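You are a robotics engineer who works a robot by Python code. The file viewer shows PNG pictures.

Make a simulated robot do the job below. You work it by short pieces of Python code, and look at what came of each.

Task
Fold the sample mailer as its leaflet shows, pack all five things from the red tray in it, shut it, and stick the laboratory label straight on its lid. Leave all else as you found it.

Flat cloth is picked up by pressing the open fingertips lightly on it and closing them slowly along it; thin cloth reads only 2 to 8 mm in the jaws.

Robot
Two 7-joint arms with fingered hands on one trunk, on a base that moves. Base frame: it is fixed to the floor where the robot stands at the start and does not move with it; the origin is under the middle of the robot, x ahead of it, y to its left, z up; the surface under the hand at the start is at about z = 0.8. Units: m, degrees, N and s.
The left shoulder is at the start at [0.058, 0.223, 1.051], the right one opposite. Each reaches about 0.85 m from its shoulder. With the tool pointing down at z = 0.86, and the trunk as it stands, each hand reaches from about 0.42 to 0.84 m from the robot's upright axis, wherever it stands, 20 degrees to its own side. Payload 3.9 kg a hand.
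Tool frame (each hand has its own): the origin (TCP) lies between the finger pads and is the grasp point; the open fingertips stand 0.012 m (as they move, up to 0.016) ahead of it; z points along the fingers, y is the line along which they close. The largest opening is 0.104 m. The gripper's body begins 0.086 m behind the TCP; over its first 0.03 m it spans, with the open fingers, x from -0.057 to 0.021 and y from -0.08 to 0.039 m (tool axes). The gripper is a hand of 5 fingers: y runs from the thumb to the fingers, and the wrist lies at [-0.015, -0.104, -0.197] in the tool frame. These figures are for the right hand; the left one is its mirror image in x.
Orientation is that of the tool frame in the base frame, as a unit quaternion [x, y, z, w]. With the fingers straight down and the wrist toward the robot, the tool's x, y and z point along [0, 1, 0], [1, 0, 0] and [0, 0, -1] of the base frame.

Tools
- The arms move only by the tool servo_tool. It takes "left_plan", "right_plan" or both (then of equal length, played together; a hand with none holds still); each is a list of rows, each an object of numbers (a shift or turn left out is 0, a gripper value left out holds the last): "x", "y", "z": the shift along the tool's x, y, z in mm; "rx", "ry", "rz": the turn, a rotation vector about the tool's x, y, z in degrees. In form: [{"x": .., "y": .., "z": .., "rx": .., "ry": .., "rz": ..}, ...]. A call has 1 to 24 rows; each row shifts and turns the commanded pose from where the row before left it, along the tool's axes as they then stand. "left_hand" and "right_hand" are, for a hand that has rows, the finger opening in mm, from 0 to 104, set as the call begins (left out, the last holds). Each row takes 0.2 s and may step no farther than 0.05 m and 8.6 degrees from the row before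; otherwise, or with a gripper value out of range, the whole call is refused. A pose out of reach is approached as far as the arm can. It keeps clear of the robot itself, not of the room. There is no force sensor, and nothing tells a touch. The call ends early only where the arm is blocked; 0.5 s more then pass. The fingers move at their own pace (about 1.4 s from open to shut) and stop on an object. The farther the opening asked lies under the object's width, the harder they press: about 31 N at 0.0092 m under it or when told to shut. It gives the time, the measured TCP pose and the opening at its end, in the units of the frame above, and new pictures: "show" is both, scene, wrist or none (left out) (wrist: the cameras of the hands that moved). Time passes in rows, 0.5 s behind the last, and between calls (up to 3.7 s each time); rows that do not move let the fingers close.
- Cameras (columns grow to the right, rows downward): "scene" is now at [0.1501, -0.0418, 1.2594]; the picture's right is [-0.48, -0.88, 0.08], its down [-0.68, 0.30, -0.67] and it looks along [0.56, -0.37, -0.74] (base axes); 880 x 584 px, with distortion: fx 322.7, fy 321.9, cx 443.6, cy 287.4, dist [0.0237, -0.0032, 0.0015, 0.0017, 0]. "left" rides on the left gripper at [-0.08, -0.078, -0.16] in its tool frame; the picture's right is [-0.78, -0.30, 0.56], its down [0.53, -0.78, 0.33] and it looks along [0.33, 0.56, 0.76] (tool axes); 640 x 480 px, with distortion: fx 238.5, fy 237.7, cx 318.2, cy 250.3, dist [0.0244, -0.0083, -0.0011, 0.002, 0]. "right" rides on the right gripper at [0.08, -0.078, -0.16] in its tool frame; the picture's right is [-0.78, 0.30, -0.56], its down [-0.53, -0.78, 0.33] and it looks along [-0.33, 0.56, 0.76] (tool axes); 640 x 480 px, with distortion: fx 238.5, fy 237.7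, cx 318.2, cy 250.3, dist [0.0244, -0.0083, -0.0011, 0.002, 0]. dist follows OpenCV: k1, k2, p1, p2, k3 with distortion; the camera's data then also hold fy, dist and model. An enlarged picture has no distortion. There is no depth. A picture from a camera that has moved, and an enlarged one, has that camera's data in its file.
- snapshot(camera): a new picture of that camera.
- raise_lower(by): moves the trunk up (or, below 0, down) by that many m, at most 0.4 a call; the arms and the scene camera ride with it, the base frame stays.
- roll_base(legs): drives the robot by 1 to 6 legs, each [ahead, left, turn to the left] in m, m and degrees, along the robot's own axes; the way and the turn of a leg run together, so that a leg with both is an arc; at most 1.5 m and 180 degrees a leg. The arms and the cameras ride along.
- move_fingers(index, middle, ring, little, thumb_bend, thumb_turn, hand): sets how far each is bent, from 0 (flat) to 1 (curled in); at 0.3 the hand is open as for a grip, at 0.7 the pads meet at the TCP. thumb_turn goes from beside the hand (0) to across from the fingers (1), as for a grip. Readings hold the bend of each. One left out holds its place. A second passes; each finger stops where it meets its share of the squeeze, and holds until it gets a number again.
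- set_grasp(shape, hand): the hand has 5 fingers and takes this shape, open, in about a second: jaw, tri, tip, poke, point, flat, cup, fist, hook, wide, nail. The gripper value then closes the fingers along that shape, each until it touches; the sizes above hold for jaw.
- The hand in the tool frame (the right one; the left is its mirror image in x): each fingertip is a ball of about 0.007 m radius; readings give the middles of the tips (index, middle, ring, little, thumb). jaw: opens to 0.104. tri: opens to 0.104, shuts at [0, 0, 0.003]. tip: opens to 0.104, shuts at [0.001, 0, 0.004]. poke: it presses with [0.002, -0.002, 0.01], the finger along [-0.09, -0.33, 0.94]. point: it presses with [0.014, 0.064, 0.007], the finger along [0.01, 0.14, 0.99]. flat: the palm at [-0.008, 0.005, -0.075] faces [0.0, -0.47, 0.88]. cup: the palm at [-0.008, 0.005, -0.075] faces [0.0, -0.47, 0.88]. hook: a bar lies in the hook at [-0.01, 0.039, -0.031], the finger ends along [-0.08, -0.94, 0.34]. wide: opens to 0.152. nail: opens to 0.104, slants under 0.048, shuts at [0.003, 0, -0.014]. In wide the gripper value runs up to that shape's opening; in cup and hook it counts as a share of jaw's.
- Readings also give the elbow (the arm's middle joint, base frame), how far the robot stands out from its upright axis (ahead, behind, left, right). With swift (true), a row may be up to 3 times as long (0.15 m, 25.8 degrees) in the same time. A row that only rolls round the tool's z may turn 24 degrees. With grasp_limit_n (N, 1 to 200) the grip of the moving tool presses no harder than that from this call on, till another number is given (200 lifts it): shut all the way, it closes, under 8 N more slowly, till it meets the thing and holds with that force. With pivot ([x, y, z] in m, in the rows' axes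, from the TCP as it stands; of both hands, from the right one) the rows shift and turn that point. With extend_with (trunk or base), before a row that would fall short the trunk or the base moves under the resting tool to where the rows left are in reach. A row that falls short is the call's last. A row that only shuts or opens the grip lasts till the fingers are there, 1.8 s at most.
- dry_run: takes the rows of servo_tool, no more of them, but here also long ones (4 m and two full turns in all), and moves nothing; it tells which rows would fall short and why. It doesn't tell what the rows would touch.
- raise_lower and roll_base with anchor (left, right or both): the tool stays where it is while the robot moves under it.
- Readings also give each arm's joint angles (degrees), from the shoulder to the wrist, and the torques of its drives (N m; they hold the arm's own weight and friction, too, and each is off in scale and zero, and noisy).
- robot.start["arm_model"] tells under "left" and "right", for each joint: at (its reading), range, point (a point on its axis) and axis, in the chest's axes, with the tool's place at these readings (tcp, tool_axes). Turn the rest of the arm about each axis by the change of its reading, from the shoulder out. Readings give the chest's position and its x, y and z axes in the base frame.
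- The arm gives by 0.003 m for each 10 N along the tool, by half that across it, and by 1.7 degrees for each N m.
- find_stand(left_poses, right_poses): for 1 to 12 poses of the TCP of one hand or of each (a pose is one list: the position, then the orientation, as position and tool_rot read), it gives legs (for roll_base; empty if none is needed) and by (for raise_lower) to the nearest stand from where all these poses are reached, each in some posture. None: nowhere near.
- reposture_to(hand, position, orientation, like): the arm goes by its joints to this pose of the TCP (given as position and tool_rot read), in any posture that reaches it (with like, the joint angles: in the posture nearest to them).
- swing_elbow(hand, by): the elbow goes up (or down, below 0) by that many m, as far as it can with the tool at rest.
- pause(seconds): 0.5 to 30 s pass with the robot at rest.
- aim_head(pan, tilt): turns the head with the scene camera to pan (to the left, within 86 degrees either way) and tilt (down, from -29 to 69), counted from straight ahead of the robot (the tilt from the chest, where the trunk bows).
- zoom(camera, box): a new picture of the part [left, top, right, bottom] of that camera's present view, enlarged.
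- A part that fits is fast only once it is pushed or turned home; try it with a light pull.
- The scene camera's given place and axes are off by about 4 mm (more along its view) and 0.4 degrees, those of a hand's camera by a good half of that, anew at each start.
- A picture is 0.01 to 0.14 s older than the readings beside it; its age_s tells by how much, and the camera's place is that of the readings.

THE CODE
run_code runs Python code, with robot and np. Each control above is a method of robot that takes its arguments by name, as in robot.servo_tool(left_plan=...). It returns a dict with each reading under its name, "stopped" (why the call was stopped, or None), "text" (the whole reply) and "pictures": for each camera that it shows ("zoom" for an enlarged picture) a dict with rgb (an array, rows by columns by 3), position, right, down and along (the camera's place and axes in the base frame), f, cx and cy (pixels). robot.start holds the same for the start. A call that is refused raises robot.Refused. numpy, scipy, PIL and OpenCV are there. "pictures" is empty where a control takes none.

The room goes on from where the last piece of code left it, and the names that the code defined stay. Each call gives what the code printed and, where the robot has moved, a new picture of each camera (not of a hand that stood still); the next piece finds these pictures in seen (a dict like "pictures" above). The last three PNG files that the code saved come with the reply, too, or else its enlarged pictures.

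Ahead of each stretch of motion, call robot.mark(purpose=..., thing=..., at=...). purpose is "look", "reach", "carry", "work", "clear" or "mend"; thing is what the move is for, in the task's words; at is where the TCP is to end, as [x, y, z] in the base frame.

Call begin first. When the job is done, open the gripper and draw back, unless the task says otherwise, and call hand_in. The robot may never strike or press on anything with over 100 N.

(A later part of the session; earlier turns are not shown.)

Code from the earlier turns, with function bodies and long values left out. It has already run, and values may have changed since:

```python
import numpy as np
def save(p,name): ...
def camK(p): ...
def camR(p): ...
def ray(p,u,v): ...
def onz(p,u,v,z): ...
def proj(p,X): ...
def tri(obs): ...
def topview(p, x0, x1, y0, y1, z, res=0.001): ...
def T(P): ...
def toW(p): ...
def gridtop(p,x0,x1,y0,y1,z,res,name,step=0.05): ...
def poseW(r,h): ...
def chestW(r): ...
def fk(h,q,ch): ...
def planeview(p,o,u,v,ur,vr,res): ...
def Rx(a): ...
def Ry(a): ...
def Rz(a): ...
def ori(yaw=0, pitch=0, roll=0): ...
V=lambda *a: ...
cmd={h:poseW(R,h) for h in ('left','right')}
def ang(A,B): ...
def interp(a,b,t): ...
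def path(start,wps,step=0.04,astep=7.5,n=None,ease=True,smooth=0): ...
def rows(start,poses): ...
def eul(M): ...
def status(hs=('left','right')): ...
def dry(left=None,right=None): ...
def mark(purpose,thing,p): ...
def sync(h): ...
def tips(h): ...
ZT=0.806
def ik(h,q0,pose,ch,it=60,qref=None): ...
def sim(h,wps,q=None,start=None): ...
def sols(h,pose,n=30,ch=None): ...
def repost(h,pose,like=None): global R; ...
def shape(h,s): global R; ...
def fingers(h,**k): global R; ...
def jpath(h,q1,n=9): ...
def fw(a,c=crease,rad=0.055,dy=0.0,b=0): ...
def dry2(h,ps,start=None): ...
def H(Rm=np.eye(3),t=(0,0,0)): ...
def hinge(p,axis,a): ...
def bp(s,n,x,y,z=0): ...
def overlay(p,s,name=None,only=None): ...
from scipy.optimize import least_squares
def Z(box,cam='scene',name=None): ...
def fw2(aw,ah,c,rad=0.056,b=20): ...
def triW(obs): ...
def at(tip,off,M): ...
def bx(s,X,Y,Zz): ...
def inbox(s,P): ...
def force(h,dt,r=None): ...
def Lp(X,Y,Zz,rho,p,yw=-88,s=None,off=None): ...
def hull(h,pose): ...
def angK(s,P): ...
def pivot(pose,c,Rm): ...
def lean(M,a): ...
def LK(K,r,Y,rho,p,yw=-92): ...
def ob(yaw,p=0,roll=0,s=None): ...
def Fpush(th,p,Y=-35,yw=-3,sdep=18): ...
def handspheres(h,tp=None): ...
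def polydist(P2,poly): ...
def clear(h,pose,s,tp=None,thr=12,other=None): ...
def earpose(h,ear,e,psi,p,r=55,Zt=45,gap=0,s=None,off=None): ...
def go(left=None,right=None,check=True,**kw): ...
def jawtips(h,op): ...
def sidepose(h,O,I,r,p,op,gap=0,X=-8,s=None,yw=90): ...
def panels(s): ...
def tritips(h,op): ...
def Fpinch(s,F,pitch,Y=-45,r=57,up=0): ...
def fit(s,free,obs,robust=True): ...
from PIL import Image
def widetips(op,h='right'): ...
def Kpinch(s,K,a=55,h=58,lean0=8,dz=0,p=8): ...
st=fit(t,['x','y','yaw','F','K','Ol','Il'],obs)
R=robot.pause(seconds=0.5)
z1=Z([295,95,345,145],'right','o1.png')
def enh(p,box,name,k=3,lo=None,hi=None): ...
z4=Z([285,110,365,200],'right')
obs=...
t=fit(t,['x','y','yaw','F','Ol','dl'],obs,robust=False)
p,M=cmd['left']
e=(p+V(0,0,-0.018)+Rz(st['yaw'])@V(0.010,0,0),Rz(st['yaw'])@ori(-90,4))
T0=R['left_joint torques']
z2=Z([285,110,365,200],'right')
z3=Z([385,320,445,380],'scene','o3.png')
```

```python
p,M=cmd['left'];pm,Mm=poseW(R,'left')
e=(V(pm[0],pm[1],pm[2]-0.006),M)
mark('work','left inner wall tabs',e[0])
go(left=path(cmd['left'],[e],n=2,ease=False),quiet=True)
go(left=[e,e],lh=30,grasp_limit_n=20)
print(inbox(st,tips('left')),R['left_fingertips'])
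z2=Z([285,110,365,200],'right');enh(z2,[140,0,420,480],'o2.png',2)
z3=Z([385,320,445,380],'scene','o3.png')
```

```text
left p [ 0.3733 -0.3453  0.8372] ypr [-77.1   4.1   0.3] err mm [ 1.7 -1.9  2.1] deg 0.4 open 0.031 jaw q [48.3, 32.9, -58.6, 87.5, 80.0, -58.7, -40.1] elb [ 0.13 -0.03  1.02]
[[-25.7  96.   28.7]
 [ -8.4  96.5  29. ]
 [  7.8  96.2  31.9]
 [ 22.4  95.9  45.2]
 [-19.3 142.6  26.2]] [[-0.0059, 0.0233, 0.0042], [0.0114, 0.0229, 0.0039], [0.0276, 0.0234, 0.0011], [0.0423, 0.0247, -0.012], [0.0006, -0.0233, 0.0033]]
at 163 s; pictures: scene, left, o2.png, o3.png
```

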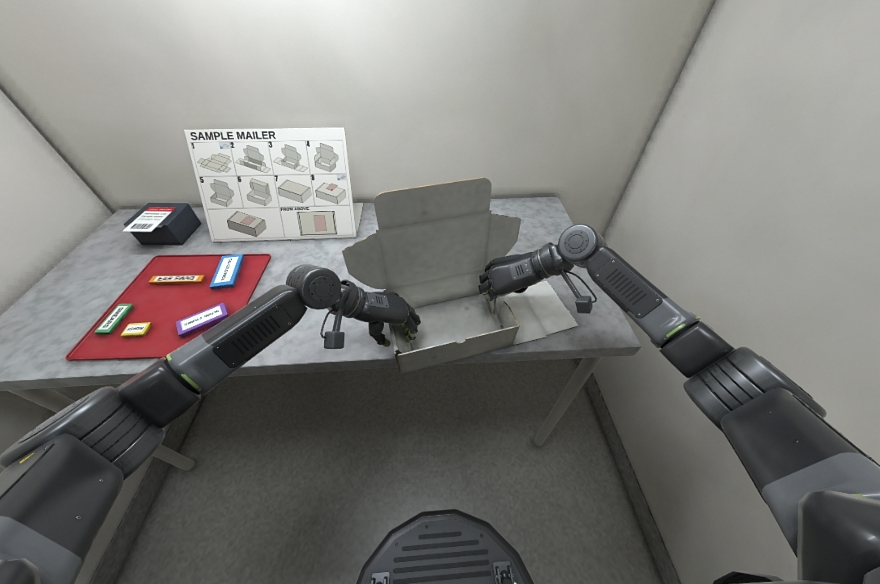

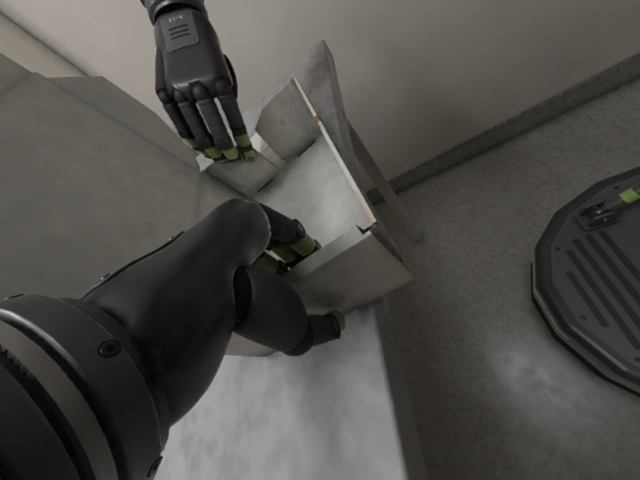

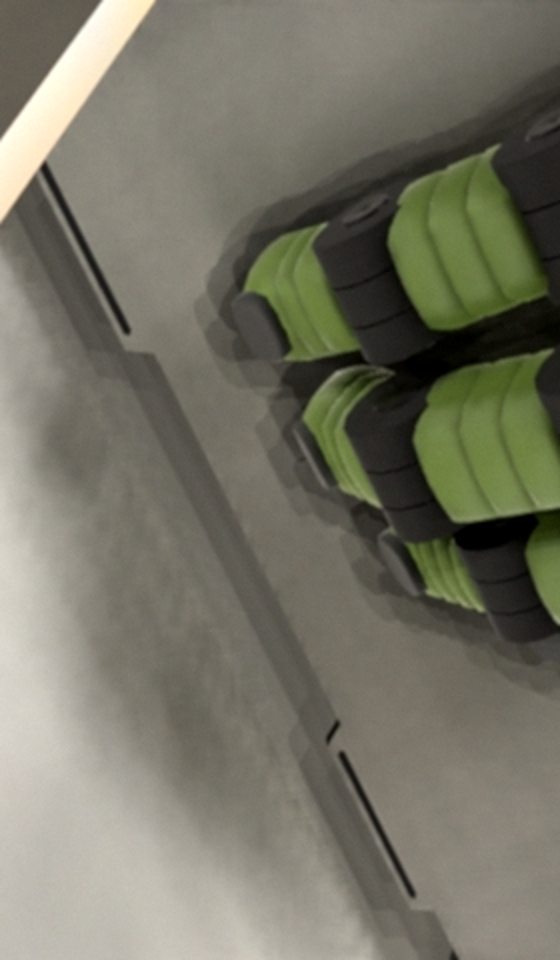

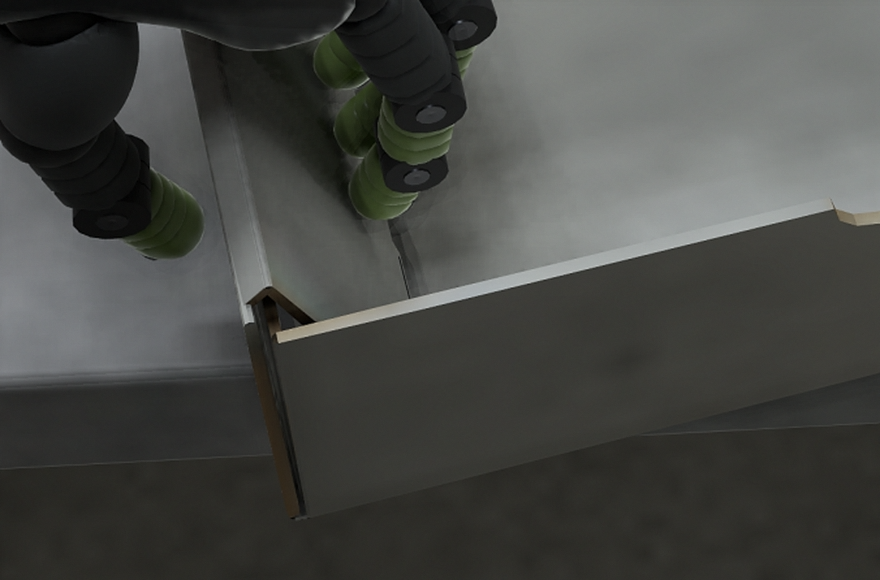

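```python
obs=[(z3,'F',-162.5,125,278,338),(z3,'F',-82.5,125,308,517),(z3,'Ol',-82.7,209.2,246,323),(z3,'Ol',-82.7,127.5,296,519),(z3,'Sl',-79,209.2,248,304),(z3,'Sl',-79,215.5,268,290),(z3,'F',-162.5,10,833,203),(z3,'Il',-28,294.7,388,218)]
t['Il']=158
t=fit(t,['x','y','F','Ol','dl','Il'],obs)
st.update(x=t['x'],y=t['y'],yaw=t['yaw'],Ol=90,Il=180,dl=0)
print(inbox(st,tips('left')))
e0=(bx(st,-8,119,20),Rz(st['yaw'])@ori(-90,2));e1=(bx(st,-8,124,20),e0[1])
mark('mend','left inner wall tabs',e1[0])
go(left=path(cmd['left'],[e0],n=2,ease=False),quiet=True)
go(left=[e1,e1,e1],lh=0,grasp_limit_n=45)
print(inbox(st,tips('left')),R['left_fingertips'])
z2=Z([285,110,365,200],'right');enh(z2,[140,0,420,480],'o2.png',2)
z3=Z([385,320,445,380],'scene','o3.png')
```

```text
{'x': 0.4219, 'y': -0.4596, 'z': 0.8055, 'yaw': 13.0, 'pit': 0, 'F': 86.5, 'K': 88.0, 'L': 0, 'Ol': 88.6, 'Or': 0, 'rol': 0, 'eKl': 89.9, 'fl': 0, 'eFr': 89.9, 'eKr': 88.7, 'eFl': 94.8, 'Il': 159.2, 'dl': -20.7} res [[-3, 2], [1, 0], [1, -2], [1, 1], [-5, 1], [0, -1], [0, -6], [0, 27]]
[[-27.6  98.7  28.7]
 [-10.3  99.1  29. ]
 [  5.9  98.8  31.9]
 [ 20.6  98.4  45.2]
 [-21.  145.3  26.2]]
left p [ 0.3857 -0.3409  0.8276] ypr [-77.1   2.2   0.2] err mm [-0.6 -0.4  1.6] deg 0.3 open 0.0173 jaw q [49.7, 30.9, -59.3, 83.0, 79.7, -60.0, -41.8] elb [ 0.14 -0.04  1.03]
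[[-13.9 112.8  19.9]
 [  2.6 111.   20.7]
 [ 17.7 111.1  23.1]
 [ 32.9 108.   34.3]
 [-10.4 130.8  22.2]] [[-0.0053, 0.0109, 0.0021], [0.0112, 0.0127, 0.0014], [0.0263, 0.0127, -0.0009], [0.0416, 0.0162, -0.0119], [-0.0018, -0.007, -0.0009]]
at 165 s; pictures: scene, left, o2.png, o3.png
```

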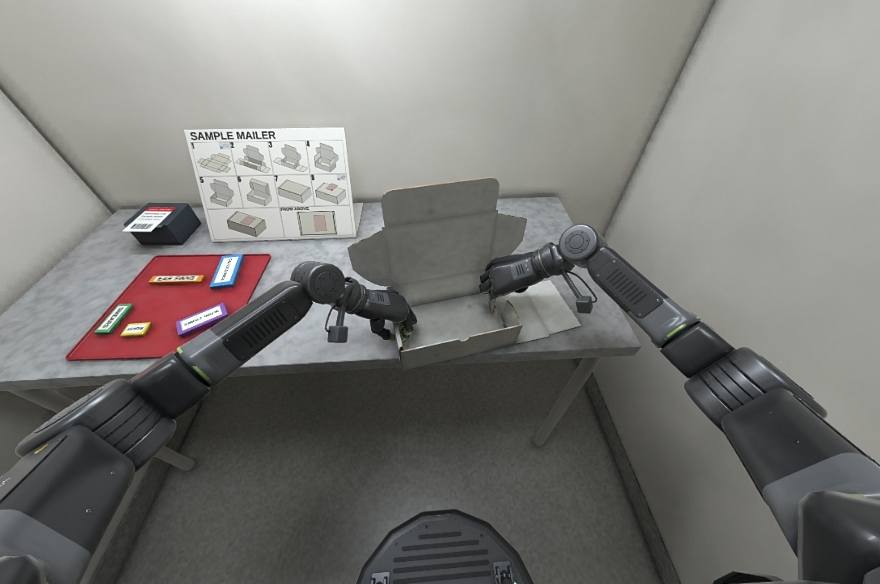

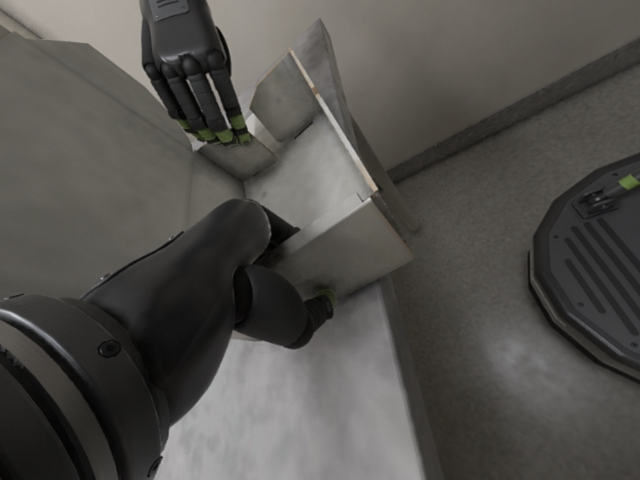

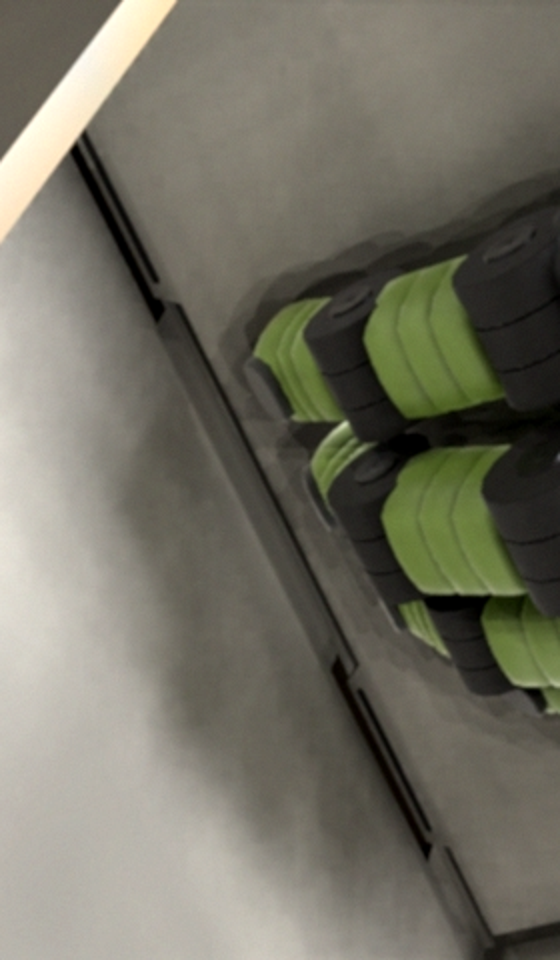

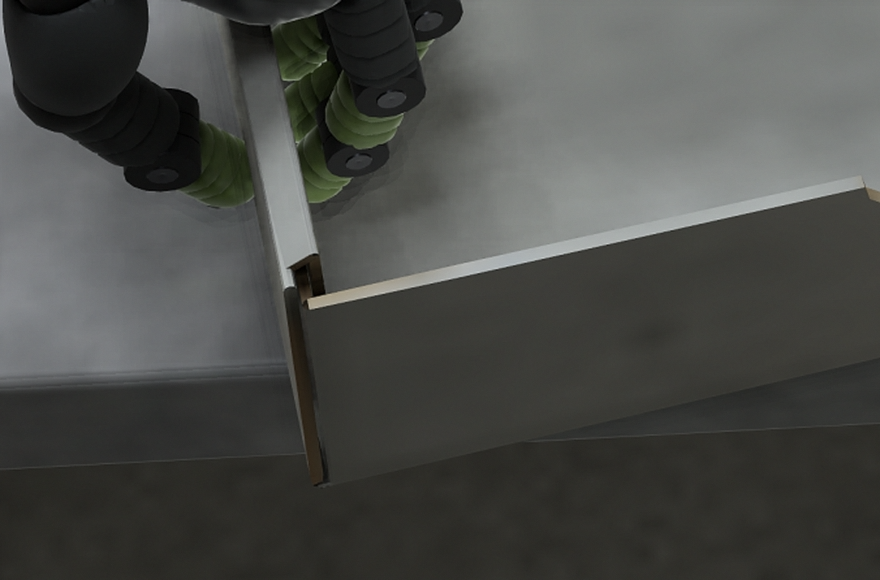

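```python
zA=Z([300,150,360,200],'right')
pm,Mm=poseW(R,'left');c=pm+Mm@V(0,0.002,0.001)
e=at(c+V(0,0,-0.005),V(0,0.002,0.001),Rz(st['yaw'])@ori(-90,18))
mark('work','left inner wall tabs',e[0])
go(left=path(cmd['left'],[e],n=5),grasp_limit_n=30)
print(inbox(st,tips('left')),R['left_fingertips'])
zB=Z([300,150,360,200],'right')
enh(zA,[150,20,480,440],'o1.png',2);enh(zB,[150,20,480,440],'o2.png',2)
z3=Z([385,320,445,380],'scene','o3.png')
```

```text
left p [ 0.3842 -0.3424  0.8255] ypr [-78.6  16.   -0.3] err mm [-1.4 -1.6  3.5] deg 2.5 open 0.0108 jaw q [42.0, 32.4, -51.4, 80.4, 93.6, -54.9, -59.3] elb [ 0.11 -0.03  1.  ]
[[-11.9 114.4  19.3]
 [ -0.5 112.   20.4]
 [ 17.  112.3  23.5]
 [ 34.  111.2  34.4]
 [-10.  130.6  16.8]] [[-0.0013, 0.008, 0.0025], [0.0101, 0.0103, 0.002], [0.0276, 0.0104, -0.0013], [0.0446, 0.0141, -0.0117], [0.0001, -0.0083, 0.0004]]
at 167 s; pictures: scene, right, left, o1.png, o2.png, o3.png
```

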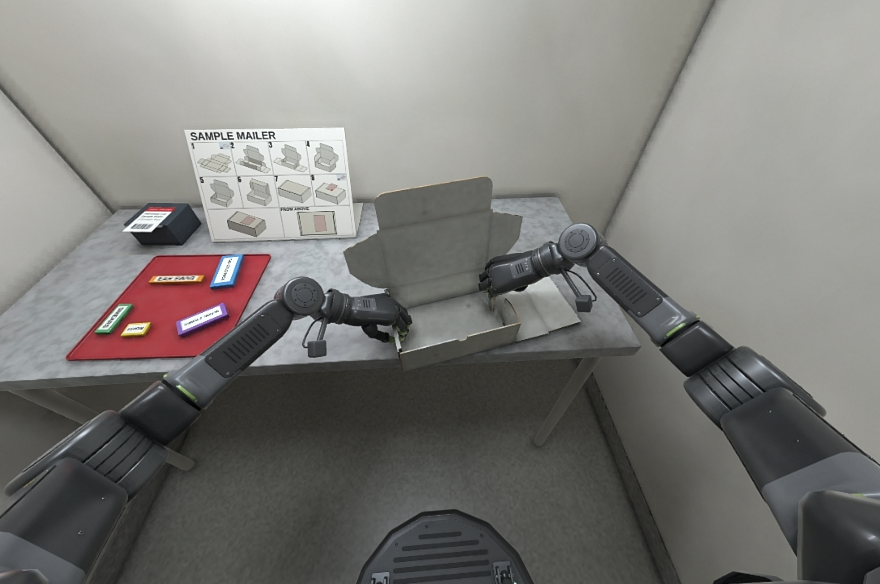

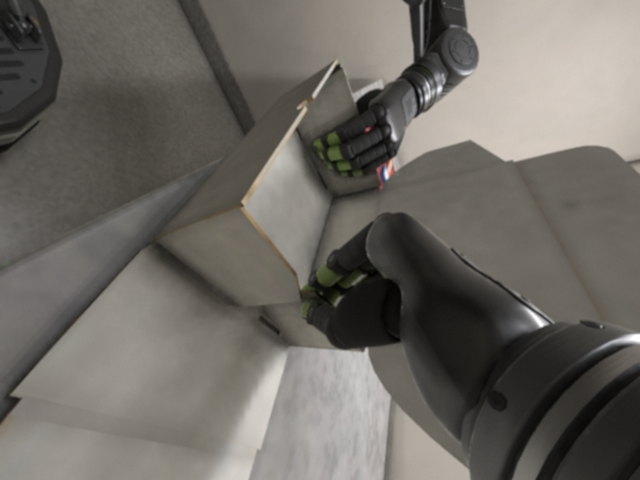

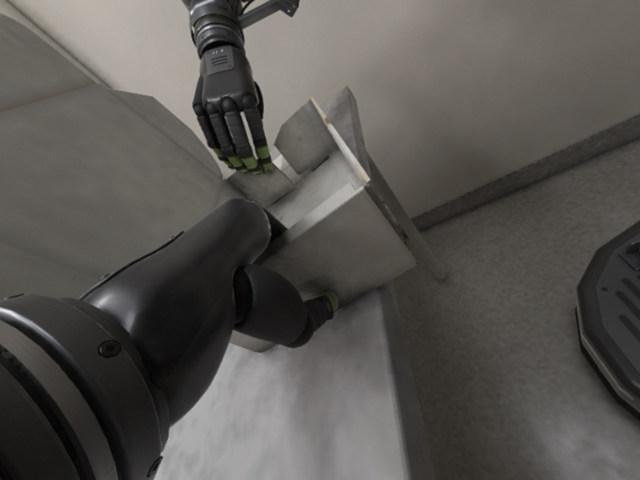

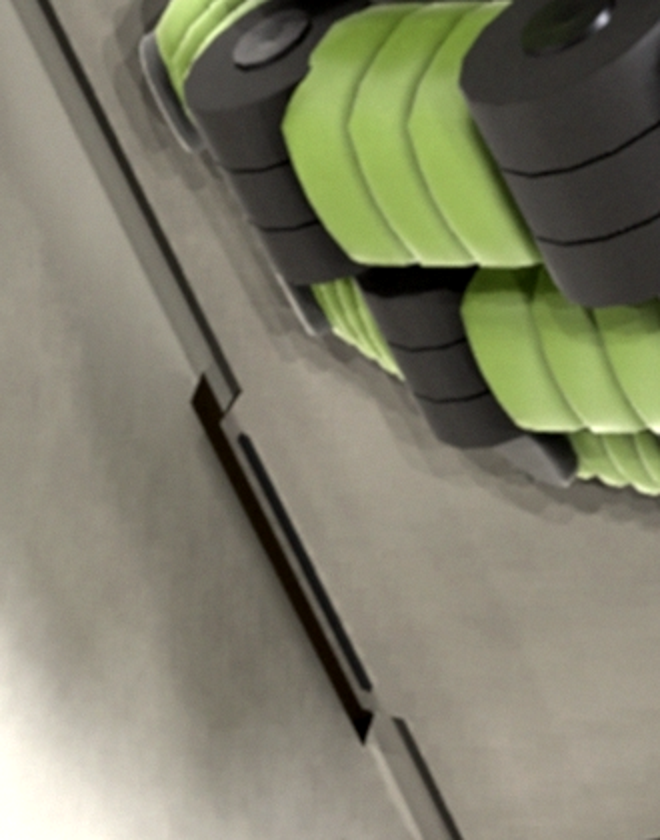

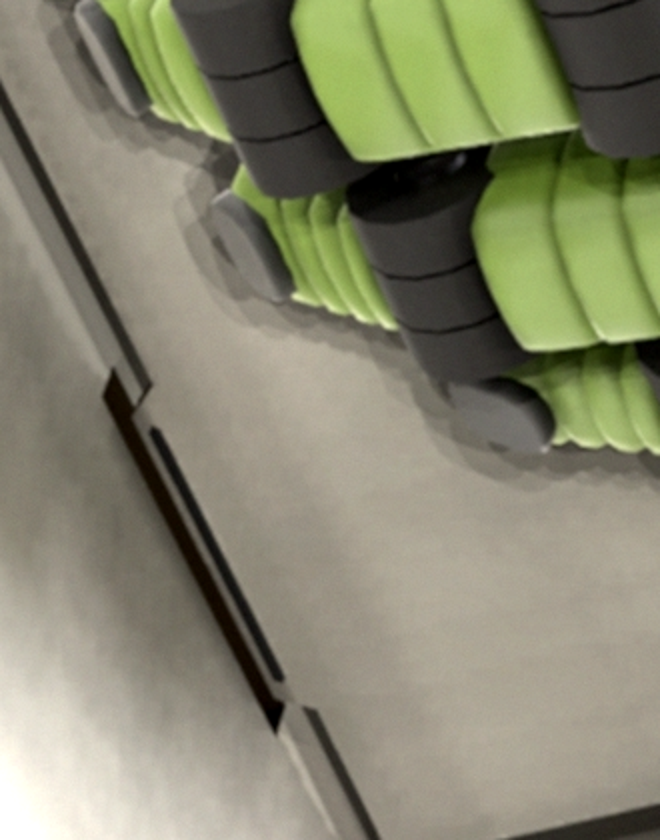

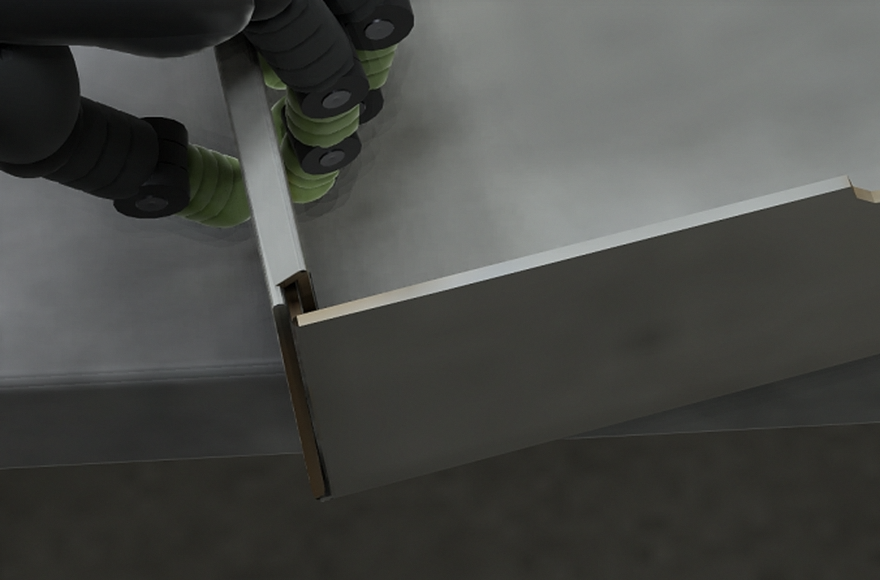

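```python
pm,Mm=poseW(R,'left');c=pm+Mm@V(0,0.002,0.001);print(inbox(st,c))
c2=c.copy();c2[2]=ZT+0.000
e=at(c2,V(0,0.002,0.001),Rz(st['yaw'])@ori(-90,23))
mark('work','left inner wall tabs',e[0])
T0=R['left_joint torques']
go(left=[cmd['left']]+path(cmd['left'],[e],n=5),lh=0,grasp_limit_n=8)
print(inbox(st,tips('left')),R['left_fingertips'],T0,R['left_joint torques'])
zB=Z([295,150,355,200],'right')
enh(zB,[150,20,480,440],'o2.png',2)
z3=Z([375,305,455,380],'scene','o3.png')
```

```text
[[-10.4 120.5  19.1]]
left p [ 0.3858 -0.3443  0.8234] ypr [-77.8  21.9   1. ] err mm [ 1.6 -1.9 17.3] deg 1.7 open 0.0147 jaw q [38.4, 31.8, -47.7, 78.8, 98.4, -52.5, -66.8] elb [ 0.1  -0.03  0.99]
[[-16.  110.9  17.8]
 [  1.4 108.8  19. ]
 [ 18.  110.7  21.8]
 [ 33.1 103.8  36.5]
 [ -9.6 132.1  10.3]] [[-0.0066, 0.0092, 0.0032], [0.0108, 0.0112, 0.003], [0.0274, 0.0102, -0.0002], [0.0429, 0.0218, -0.0111], [-0.0007, -0.0134, 0.0023]] [14.37, 3.07, 8.27, 3.54, 0.71, 2.5, 0.16] [2.3, 6.17, -0.83, -1.43, -1.61, 0.09, 0.21]
at 168 s; pictures: scene, left, o2.png, o3.png
```

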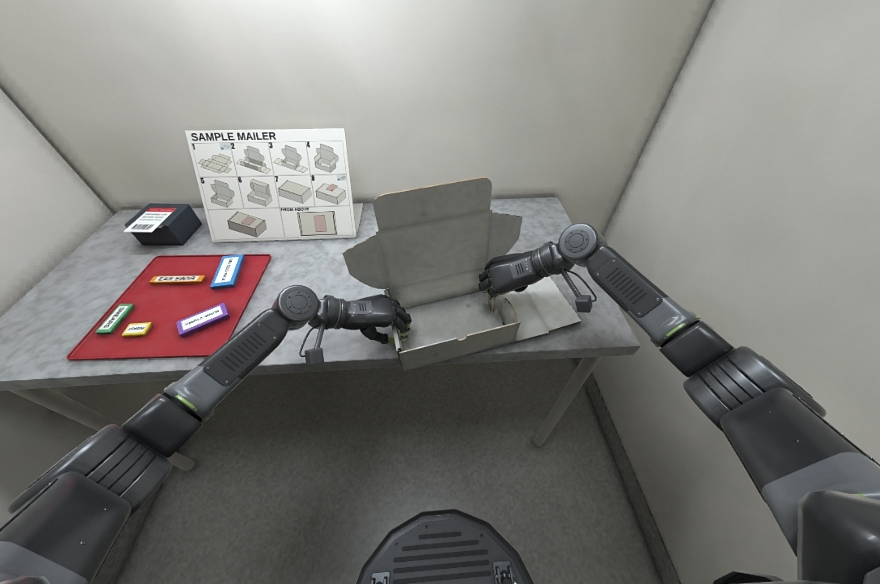

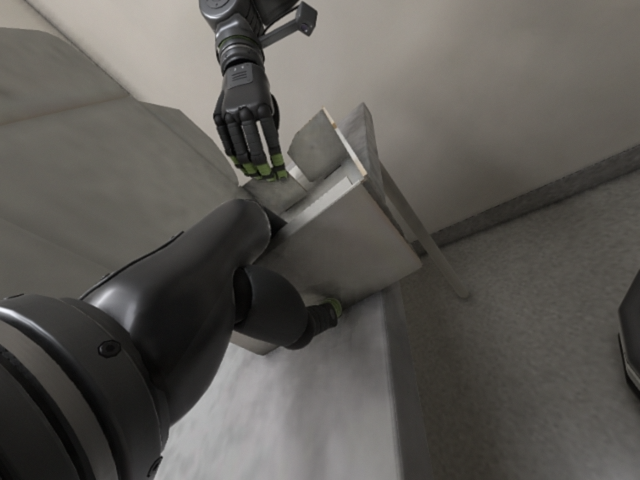

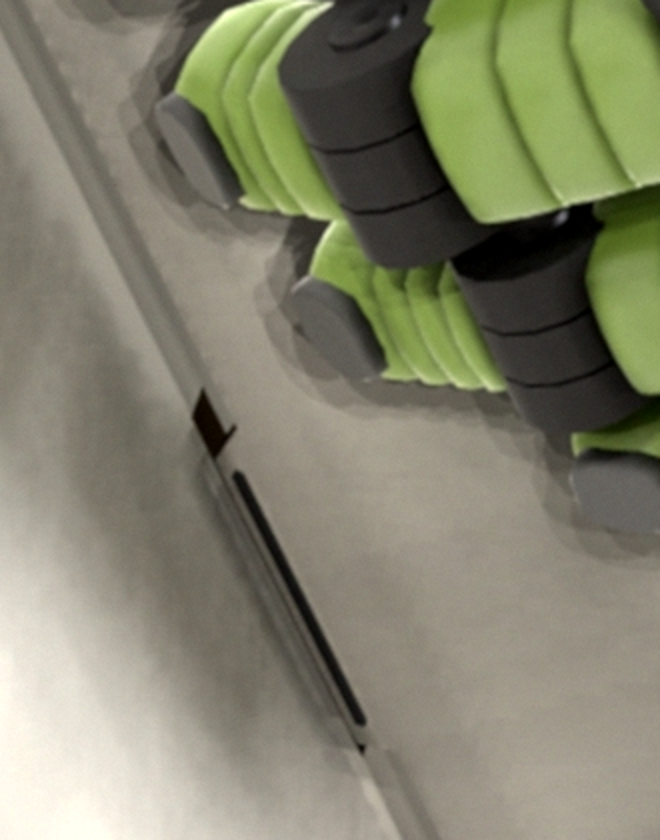

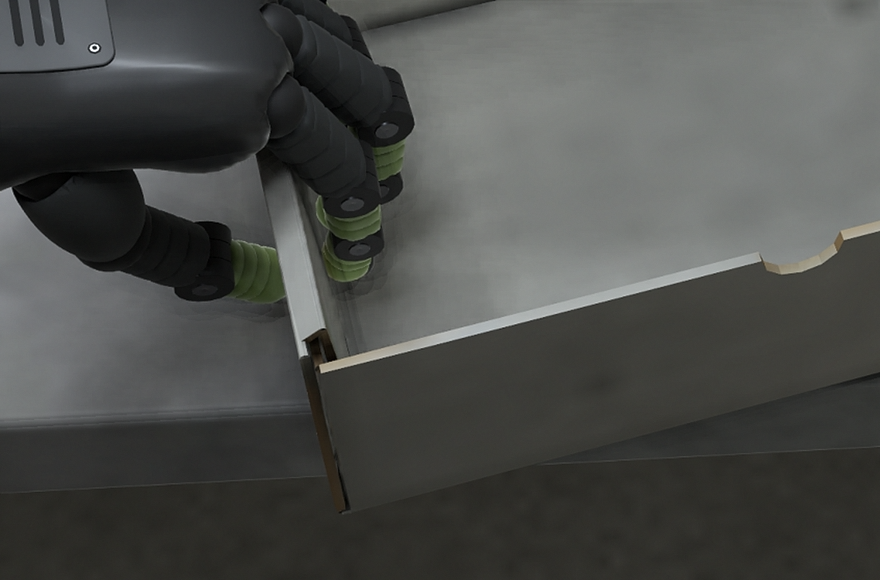

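```python
zF=Z([268,100,328,150],'right');zB=Z([295,150,355,200],'right')
enh(zF,[150,100,480,480],'o1.png',2);enh(zB,[150,100,480,480],'o2.png',2)
zl=Z([230,170,400,300],'left','o3.png')
```

```text
at 168 s; pictures: o1.png, o2.png, o3.png
```

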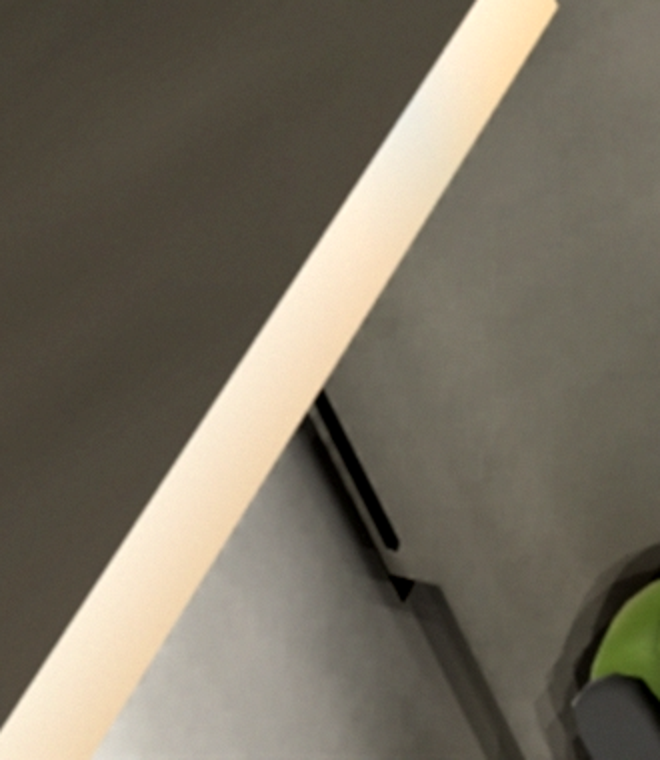

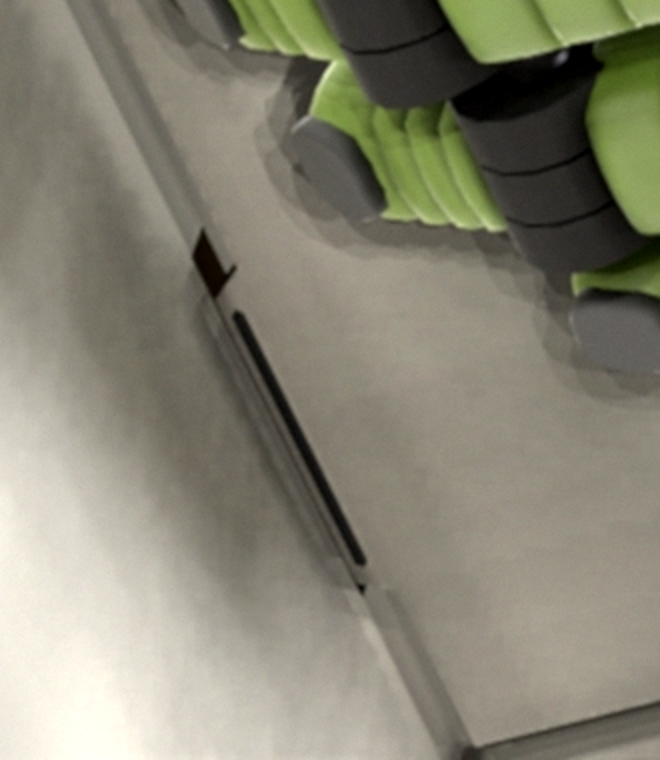

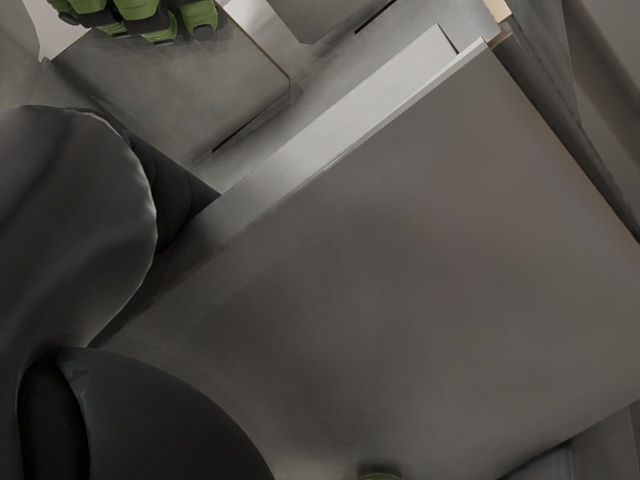

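```python
def tabfit(pts):
    # pts: (pic,kind,X,u,v)
    def f(v):
        s=dict(x=v[0],y=v[1],yaw=v[2]);Yt,h,xi,xo,ri,ro,ci,co,hc=v[3:];o=[]
        for p,k,u,w in pts:
            P={'sBi':(xi,119.6,0),'sBo':(xi,124,0),'sBe':(xo,119.6,0),'sFi':(-xi,119.6,0),'rBi':(ri,Yt,h),'rBo':(ro,Yt,h),'rFi':(-ri,Yt,h),'cBi':(ci,Yt,hc),'cBo':(co,Yt,hc),'cFi':(-ci,Yt,hc)}[k]
            o+=list(proj(toW(p),bx(s,*P))[0]-V(u,w))
        return np.r_[o,(xi-26.8)*1.0,((xi+xo)-(ri+ro))*5,((xi+xo)-(ci+co))*5]
    r=least_squares(f,[st['x'],st['y'],st['yaw'],118,3,26.8,59.8,28,59,31,56,1],x_scale=[1e-3,1e-3]+[1]*10)
    print(dict(zip('x y yaw Yface h xi xo ri ro ci co hc'.split(),np.round(r.x,3))),np.round(r.fun,1))
c=lambda u,v:(150+u/2,100+v/2)
tabfit([(zB,'sBi',*c(192,260)),(zB,'sBo',*c(203,229)),(zB,'sBe',*c(362,595)),(zF,'sFi',*c(404,603)),(zB,'rBi',*c(237,270)),(zF,'rFi',*c(440,587)),(zB,'cBi',*c(238,312)),(zB,'cBo',*c(363,566)),(zF,'cFi',*c(397,551))])
```

```text
{'x': np.float64(0.424), 'y': np.float64(-0.467), 'yaw': np.float64(11.96), 'Yface': np.float64(117.133), 'h': np.float64(4.37), 'xi': np.float64(26.068), 'xo': np.float64(59.329), 'ri': np.float64(26.905), 'ro': np.float64(58.492), 'ci': np.float64(30.277), 'co': np.float64(55.16), 'hc': np.float64(2.688)} [-0.  -0.4  0.9  0.  -0.4  0.4 -0.5 -0.   0.3  0.2 -0.1  0.3 -0.6  0.
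  0.2 -0.3  0.2 -0.2 -0.7  0.  -0.2]
at 168 s; pictures: none, as the robot has not moved
```

```python
pm,Mm=poseW(R,'left');Mc=cmd['left'][1]
e0=(V(cmd['left'][0][0],cmd['left'][0][1],pm[2]-0.001),Mc)
mark('work','left inner wall tabs',e0[0])
go(left=[e0]*5,grasp_limit_n=60)
print(inbox(st,tips('left')),R['left_fingertips'])
zB0=Z([295,150,355,200],'right');enh(zB0,[150,100,480,480],'o1.png',2)
e1=(e0[0]+V(0,0,-0.030),Mc)
go(left=path(e0,[e1],n=5))
print(inbox(st,tips('left')),R['left_fingertips'],R['left_joint torques'])
zB=Z([295,150,355,200],'right');enh(zB,[150,100,480,480],'o2.png',2)
z3=Z([375,305,455,380],'scene','o3.png')
```

```text
left p [ 0.3841 -0.3429  0.824 ] ypr [-77.2  21.    0.3] err mm [-0.1 -0.6  1.6] deg 2.1 open 0.0111 jaw q [38.4, 32.6, -48.2, 80.6, 96.9, -52.3, -64.0] elb [ 0.1  -0.03  0.99]
[[-1.900e+01  1.162e+02  1.810e+01]
 [ 1.000e-01  1.137e+02  1.990e+01]
 [ 1.600e+01  1.152e+02  2.080e+01]
 [ 3.210e+01  1.056e+02  3.640e+01]
 [-1.120e+01  1.338e+02  1.170e+01]] [[-0.0084, 0.0057, 0.002], [0.0107, 0.0085, 0.0013], [0.0266, 0.0073, 0.0], [0.0429, 0.0218, -0.0111], [-0.0007, -0.0131, 0.0017]]
STOPPED stopped in row 5 (left hand): the arm was blocked; the commanded pose is now the measured one
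left p [ 0.3895 -0.3423  0.8222] ypr [-77.8  19.7   1.5] err mm [ 5.3  0.  29.8] deg 3.7 open 0.0112 jaw q [39.1, 32.1, -48.3, 80.0, 95.4, -53.0, -64.1] elb [ 0.1  -0.03  0.99]
right p [ 0.4655 -0.5654  0.8687] ypr [100.9   5.8 -27.7] err mm [2.  0.2 4. ] deg 0.9 open 0.0 wide q [48.0, 32.9, -43.7, 72.3, 91.7, -65.3, -96.6] elb [ 0.13 -0.8   1.03]
Traceback (most recent call last):
  File "code126", line 9, in <module>
    go(left=path(e0,[e1],n=5))
    ~~^^^^^^^^^^^^^^^^^^^^^^^^
  File "code67", line 14, in go
    r=_go(left=left,right=right,**kw)
  File "code14", line 62, in go
    raise RuntimeError('stopped')
RuntimeError: stopped
at 171 s; pictures: scene, right, left, o1.png
```

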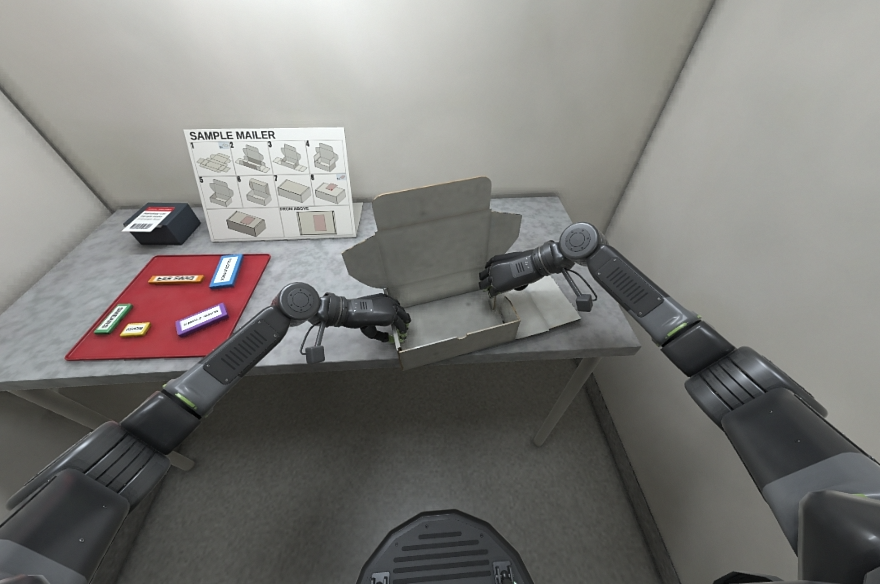

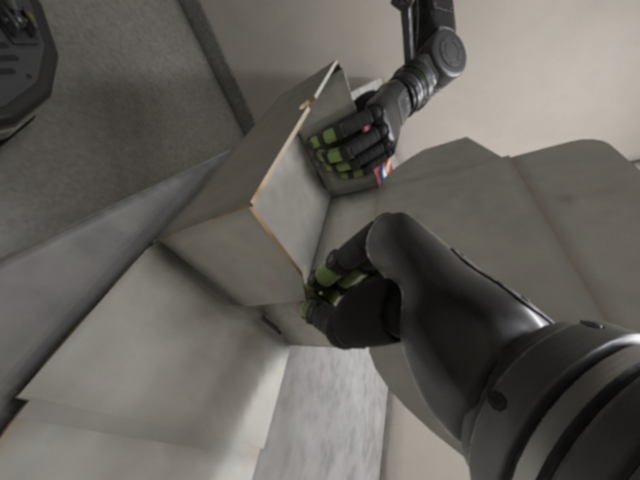

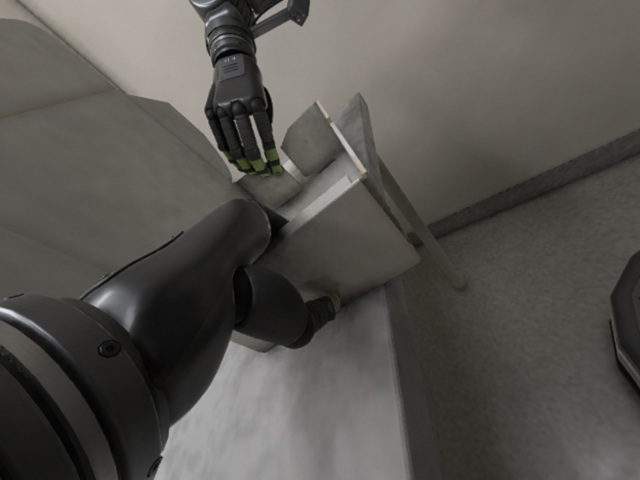

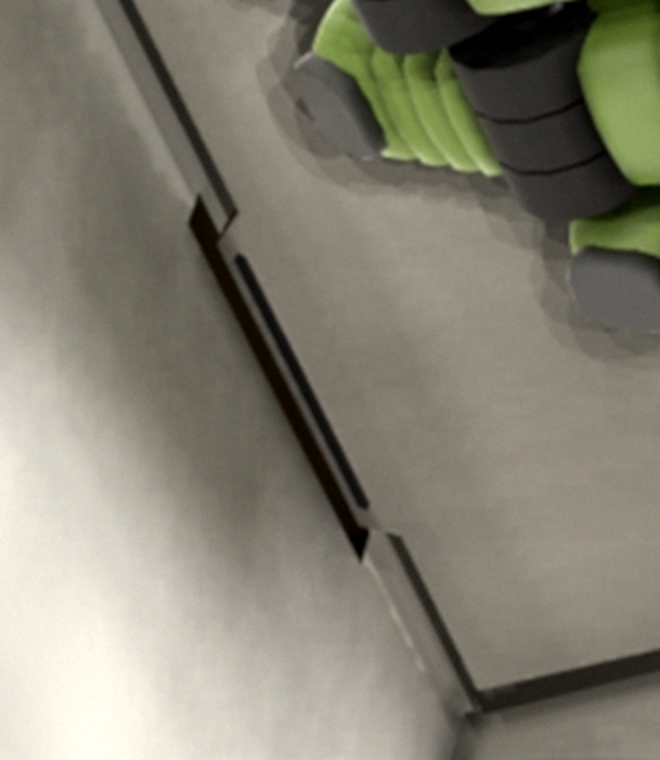

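```python
print(R['text'][:600])
sync('left');sync('right')
zB=Z([295,150,355,200],'right');enh(zB,[150,100,480,480],'o2.png',2)
zF=Z([272,100,332,150],'right');enh(zF,[150,100,480,480],'o1.png',2)
z3=Z([380,320,430,375],'scene','o3.png')
print(inbox(st,tips('left')),R['left_fingertips'],R['left_joint torques'])
```

```text
clock: 171.3
left_position: [0.2623, -0.4473, 0.8222]
left_tool_rot: [0.984, -0.055, 0.004, 0.172]
left_opening: 0.0112
left_shape: jaw
left_bend: [0.71, 0.7, 0.7, 0.61, 0.64, 1.0]
left_fingertips: [[-0.008, 0.0077, 0.0016], [0.0107, 0.0087, 0.0012], [0.0273, 0.0095, -0.0004], [0.0434, 0.0203, -0.0127], [-0.002, -0.0113, 0.0007]]
left_joint angles: [39.1, 32.1, -48.3, 80.0, 95.4, -53.0, -64.1]
left_joint torques: [9.91, 2.71, 4.28, 3.07, 0.37, 1.23, 0.02]
left_elbow: [0.0832, -0.0596, 0.9938]
right_position: [0.2644, -0.683, 0.8687]
right_tool_rot: [0.05, 0.968, 0.034, 0.242]
right_opening: 0.
[[-13.3 113.9  17.1]
 [  5.3 112.8  18.3]
 [ 21.9 112.4  20.5]
 [ 37.5 106.1  36.2]
 [ -6.9 132.   11.7]] [[-0.008, 0.0077, 0.0016], [0.0107, 0.0087, 0.0012], [0.0273, 0.0095, -0.0004], [0.0434, 0.0203, -0.0127], [-0.002, -0.0113, 0.0007]] [9.91, 2.71, 4.28, 3.07, 0.37, 1.23, 0.02]
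at 171 s; pictures: o2.png, o1.png, o3.png
```

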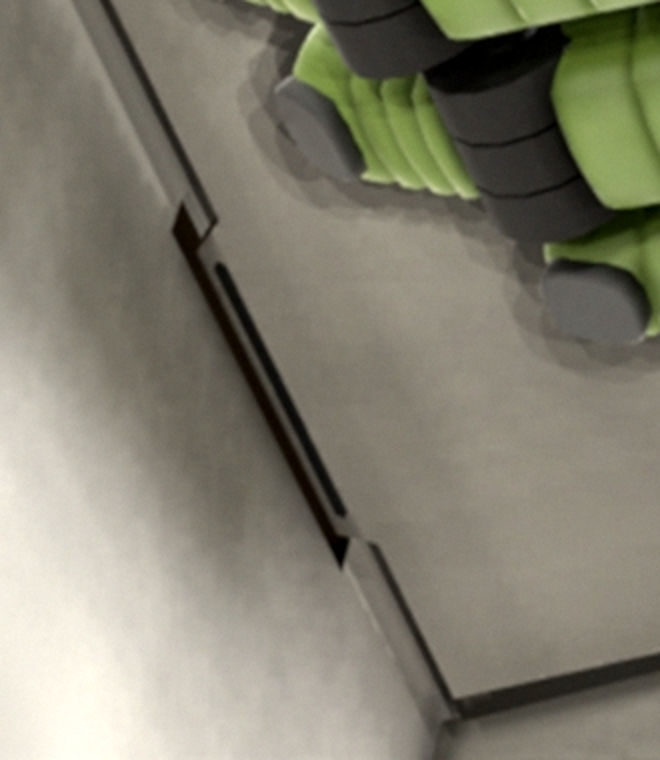

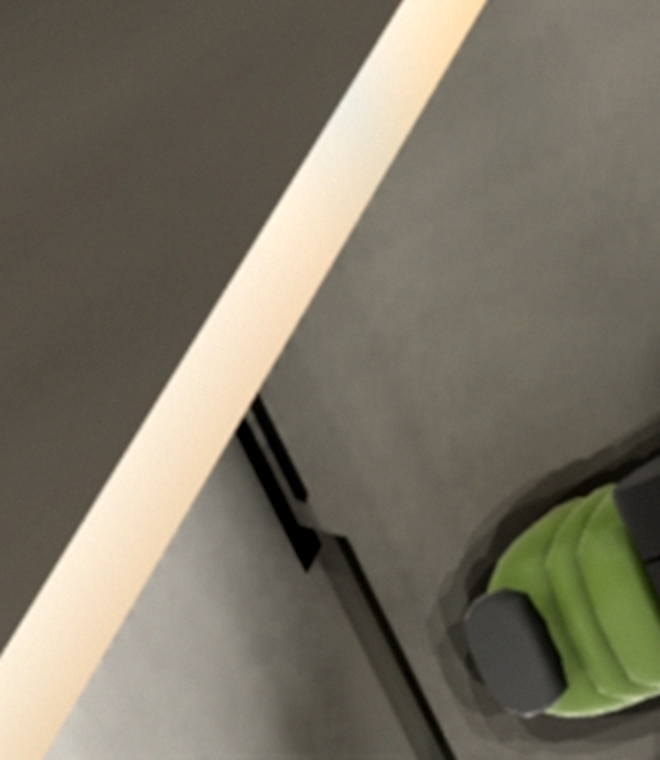

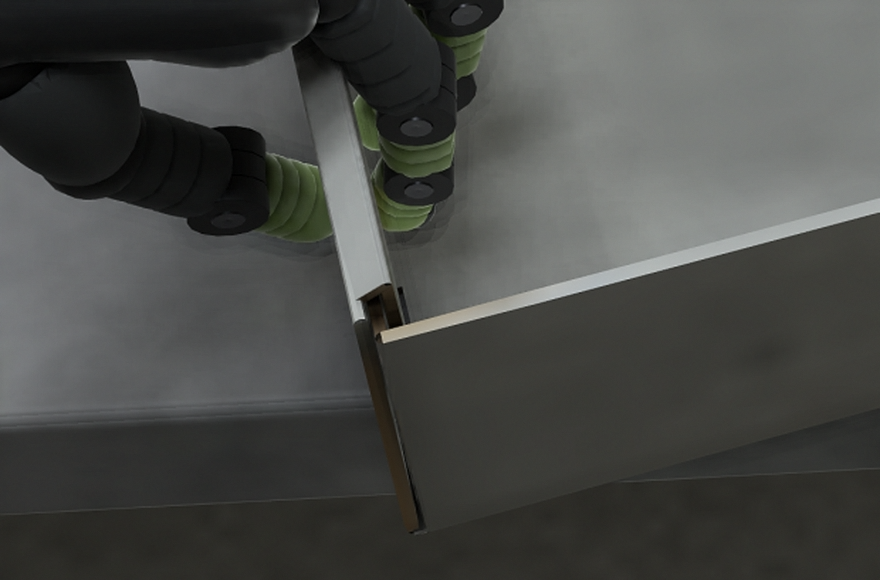

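```python
tabfit([(zB,'sBi',*c(173,232)),(zB,'sBo',*c(184,201)),(zB,'sBe',*c(342,570)),(zF,'sFi',*c(307,573)),(zB,'rBi',*c(217,222)),(zF,'rFi',*c(345,538)),(zB,'cBi',*c(220,264)),(zB,'cBo',*c(343,515)),(zF,'cFi',*c(305,502))])
zl=Z([325,155,385,200],'left','o1.png')
zt=Z([315,50,365,90],'right');enh(zt,[0,0,640,480],'o2.png',1)
zs=Z([392,340,412,360],'scene');enh(zs,[100,0,780,584],'o3.png',1)
print(inbox(st,toW(zl)['position']),inbox(st,toW(zs)['position']))
```

```text
{'x': np.float64(0.429), 'y': np.float64(-0.466), 'yaw': np.float64(12.254), 'Yface': np.float64(120.67), 'h': np.float64(3.383), 'xi': np.float64(26.087), 'xo': np.float64(59.502), 'ri': np.float64(26.997), 'ro': np.float64(58.592), 'ci': np.float64(30.374), 'co': np.float64(55.174), 'hc': np.float64(1.887)} [-0.3 -0.2  0.6  0.2 -0.2 -0.1 -0.1  0.2  0.3  0.3 -0.   0.4 -0.5 -0.2
  0.2  0.1  0.  -0.6 -0.7  0.   0.2]
[[-86.5 251.2 138.5]] [[-420.6  135.4  614.3]]
at 171 s; pictures: o1.png, o2.png, o3.png
```

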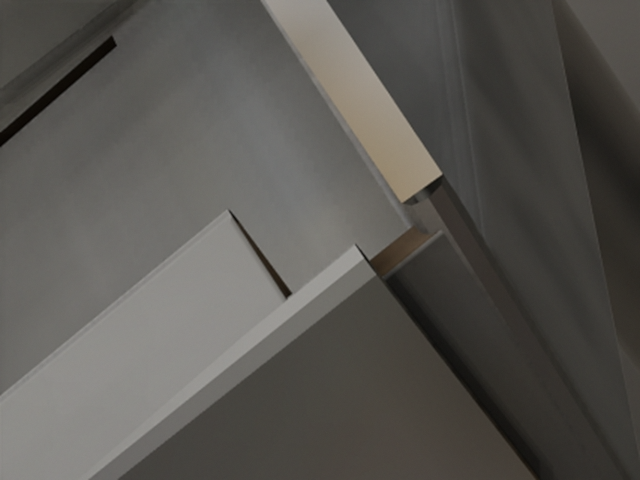

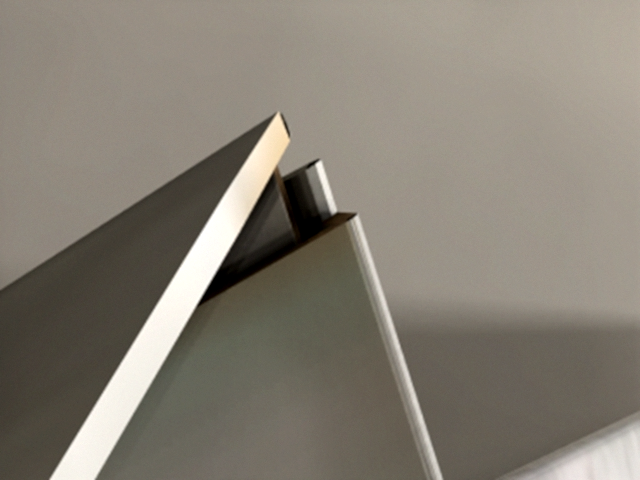

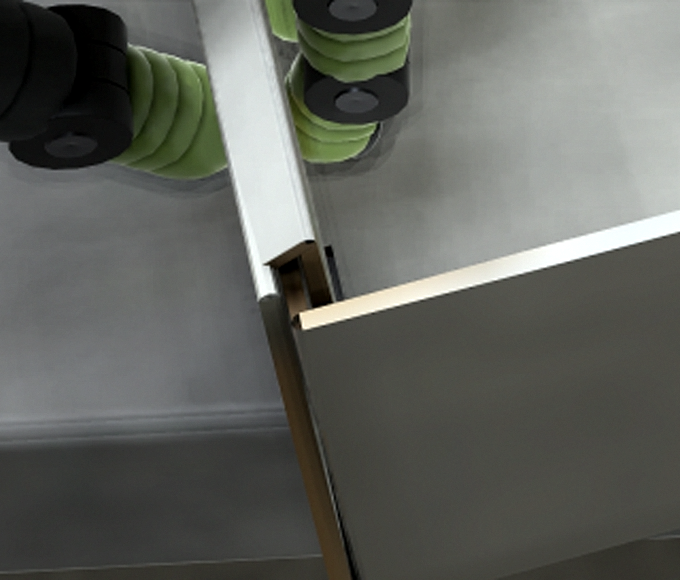

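```python
e0=cmd['left'];e1=(e0[0]+V(-0.003,0,-0.023),Rz(st['yaw'])@ori(-90,22))
mark('work','left inner wall tabs',e0[0])
go(left=path(e0,[e1],n=4),quiet=True)
go(left=[e1]*4,grasp_limit_n=9)
print(inbox(st,tips('left')),R['left_fingertips'],R['left_joint torques'])
zB=Z([295,150,355,200],'right');enh(zB,[150,100,480,480],'o2.png',2)
zF=Z([272,100,332,150],'right');enh(zF,[150,100,480,480],'o1.png',2)
zl=Z([325,155,385,200],'left','o3.png')
```

```text
left p [ 0.3868 -0.3435  0.8199] ypr [-76.6  22.7   1. ] err mm [ 0.3 -1.2 20.7] deg 1.3 open 0.0163 jaw q [37.3, 31.1, -46.3, 77.8, 98.3, -52.2, -67.8] elb [ 0.1  -0.03  0.99]
[[-14.  111.6  14.6]
 [  3.5 109.7  16.2]
 [ 20.3 112.8  17.9]
 [ 35.1 101.5  37.3]
 [ -8.3 133.2   7.8]] [[-0.006, 0.0089, 0.0029], [0.0115, 0.0113, 0.0025], [0.0284, 0.0091, 0.0], [0.0434, 0.027, -0.0132], [-0.0003, -0.0136, 0.0009]] [-6.11, 4.92, -6.99, -5.41, -3.32, -1.15, 0.0]
at 174 s; pictures: scene, right, left, o2.png, o1.png, o3.png
```

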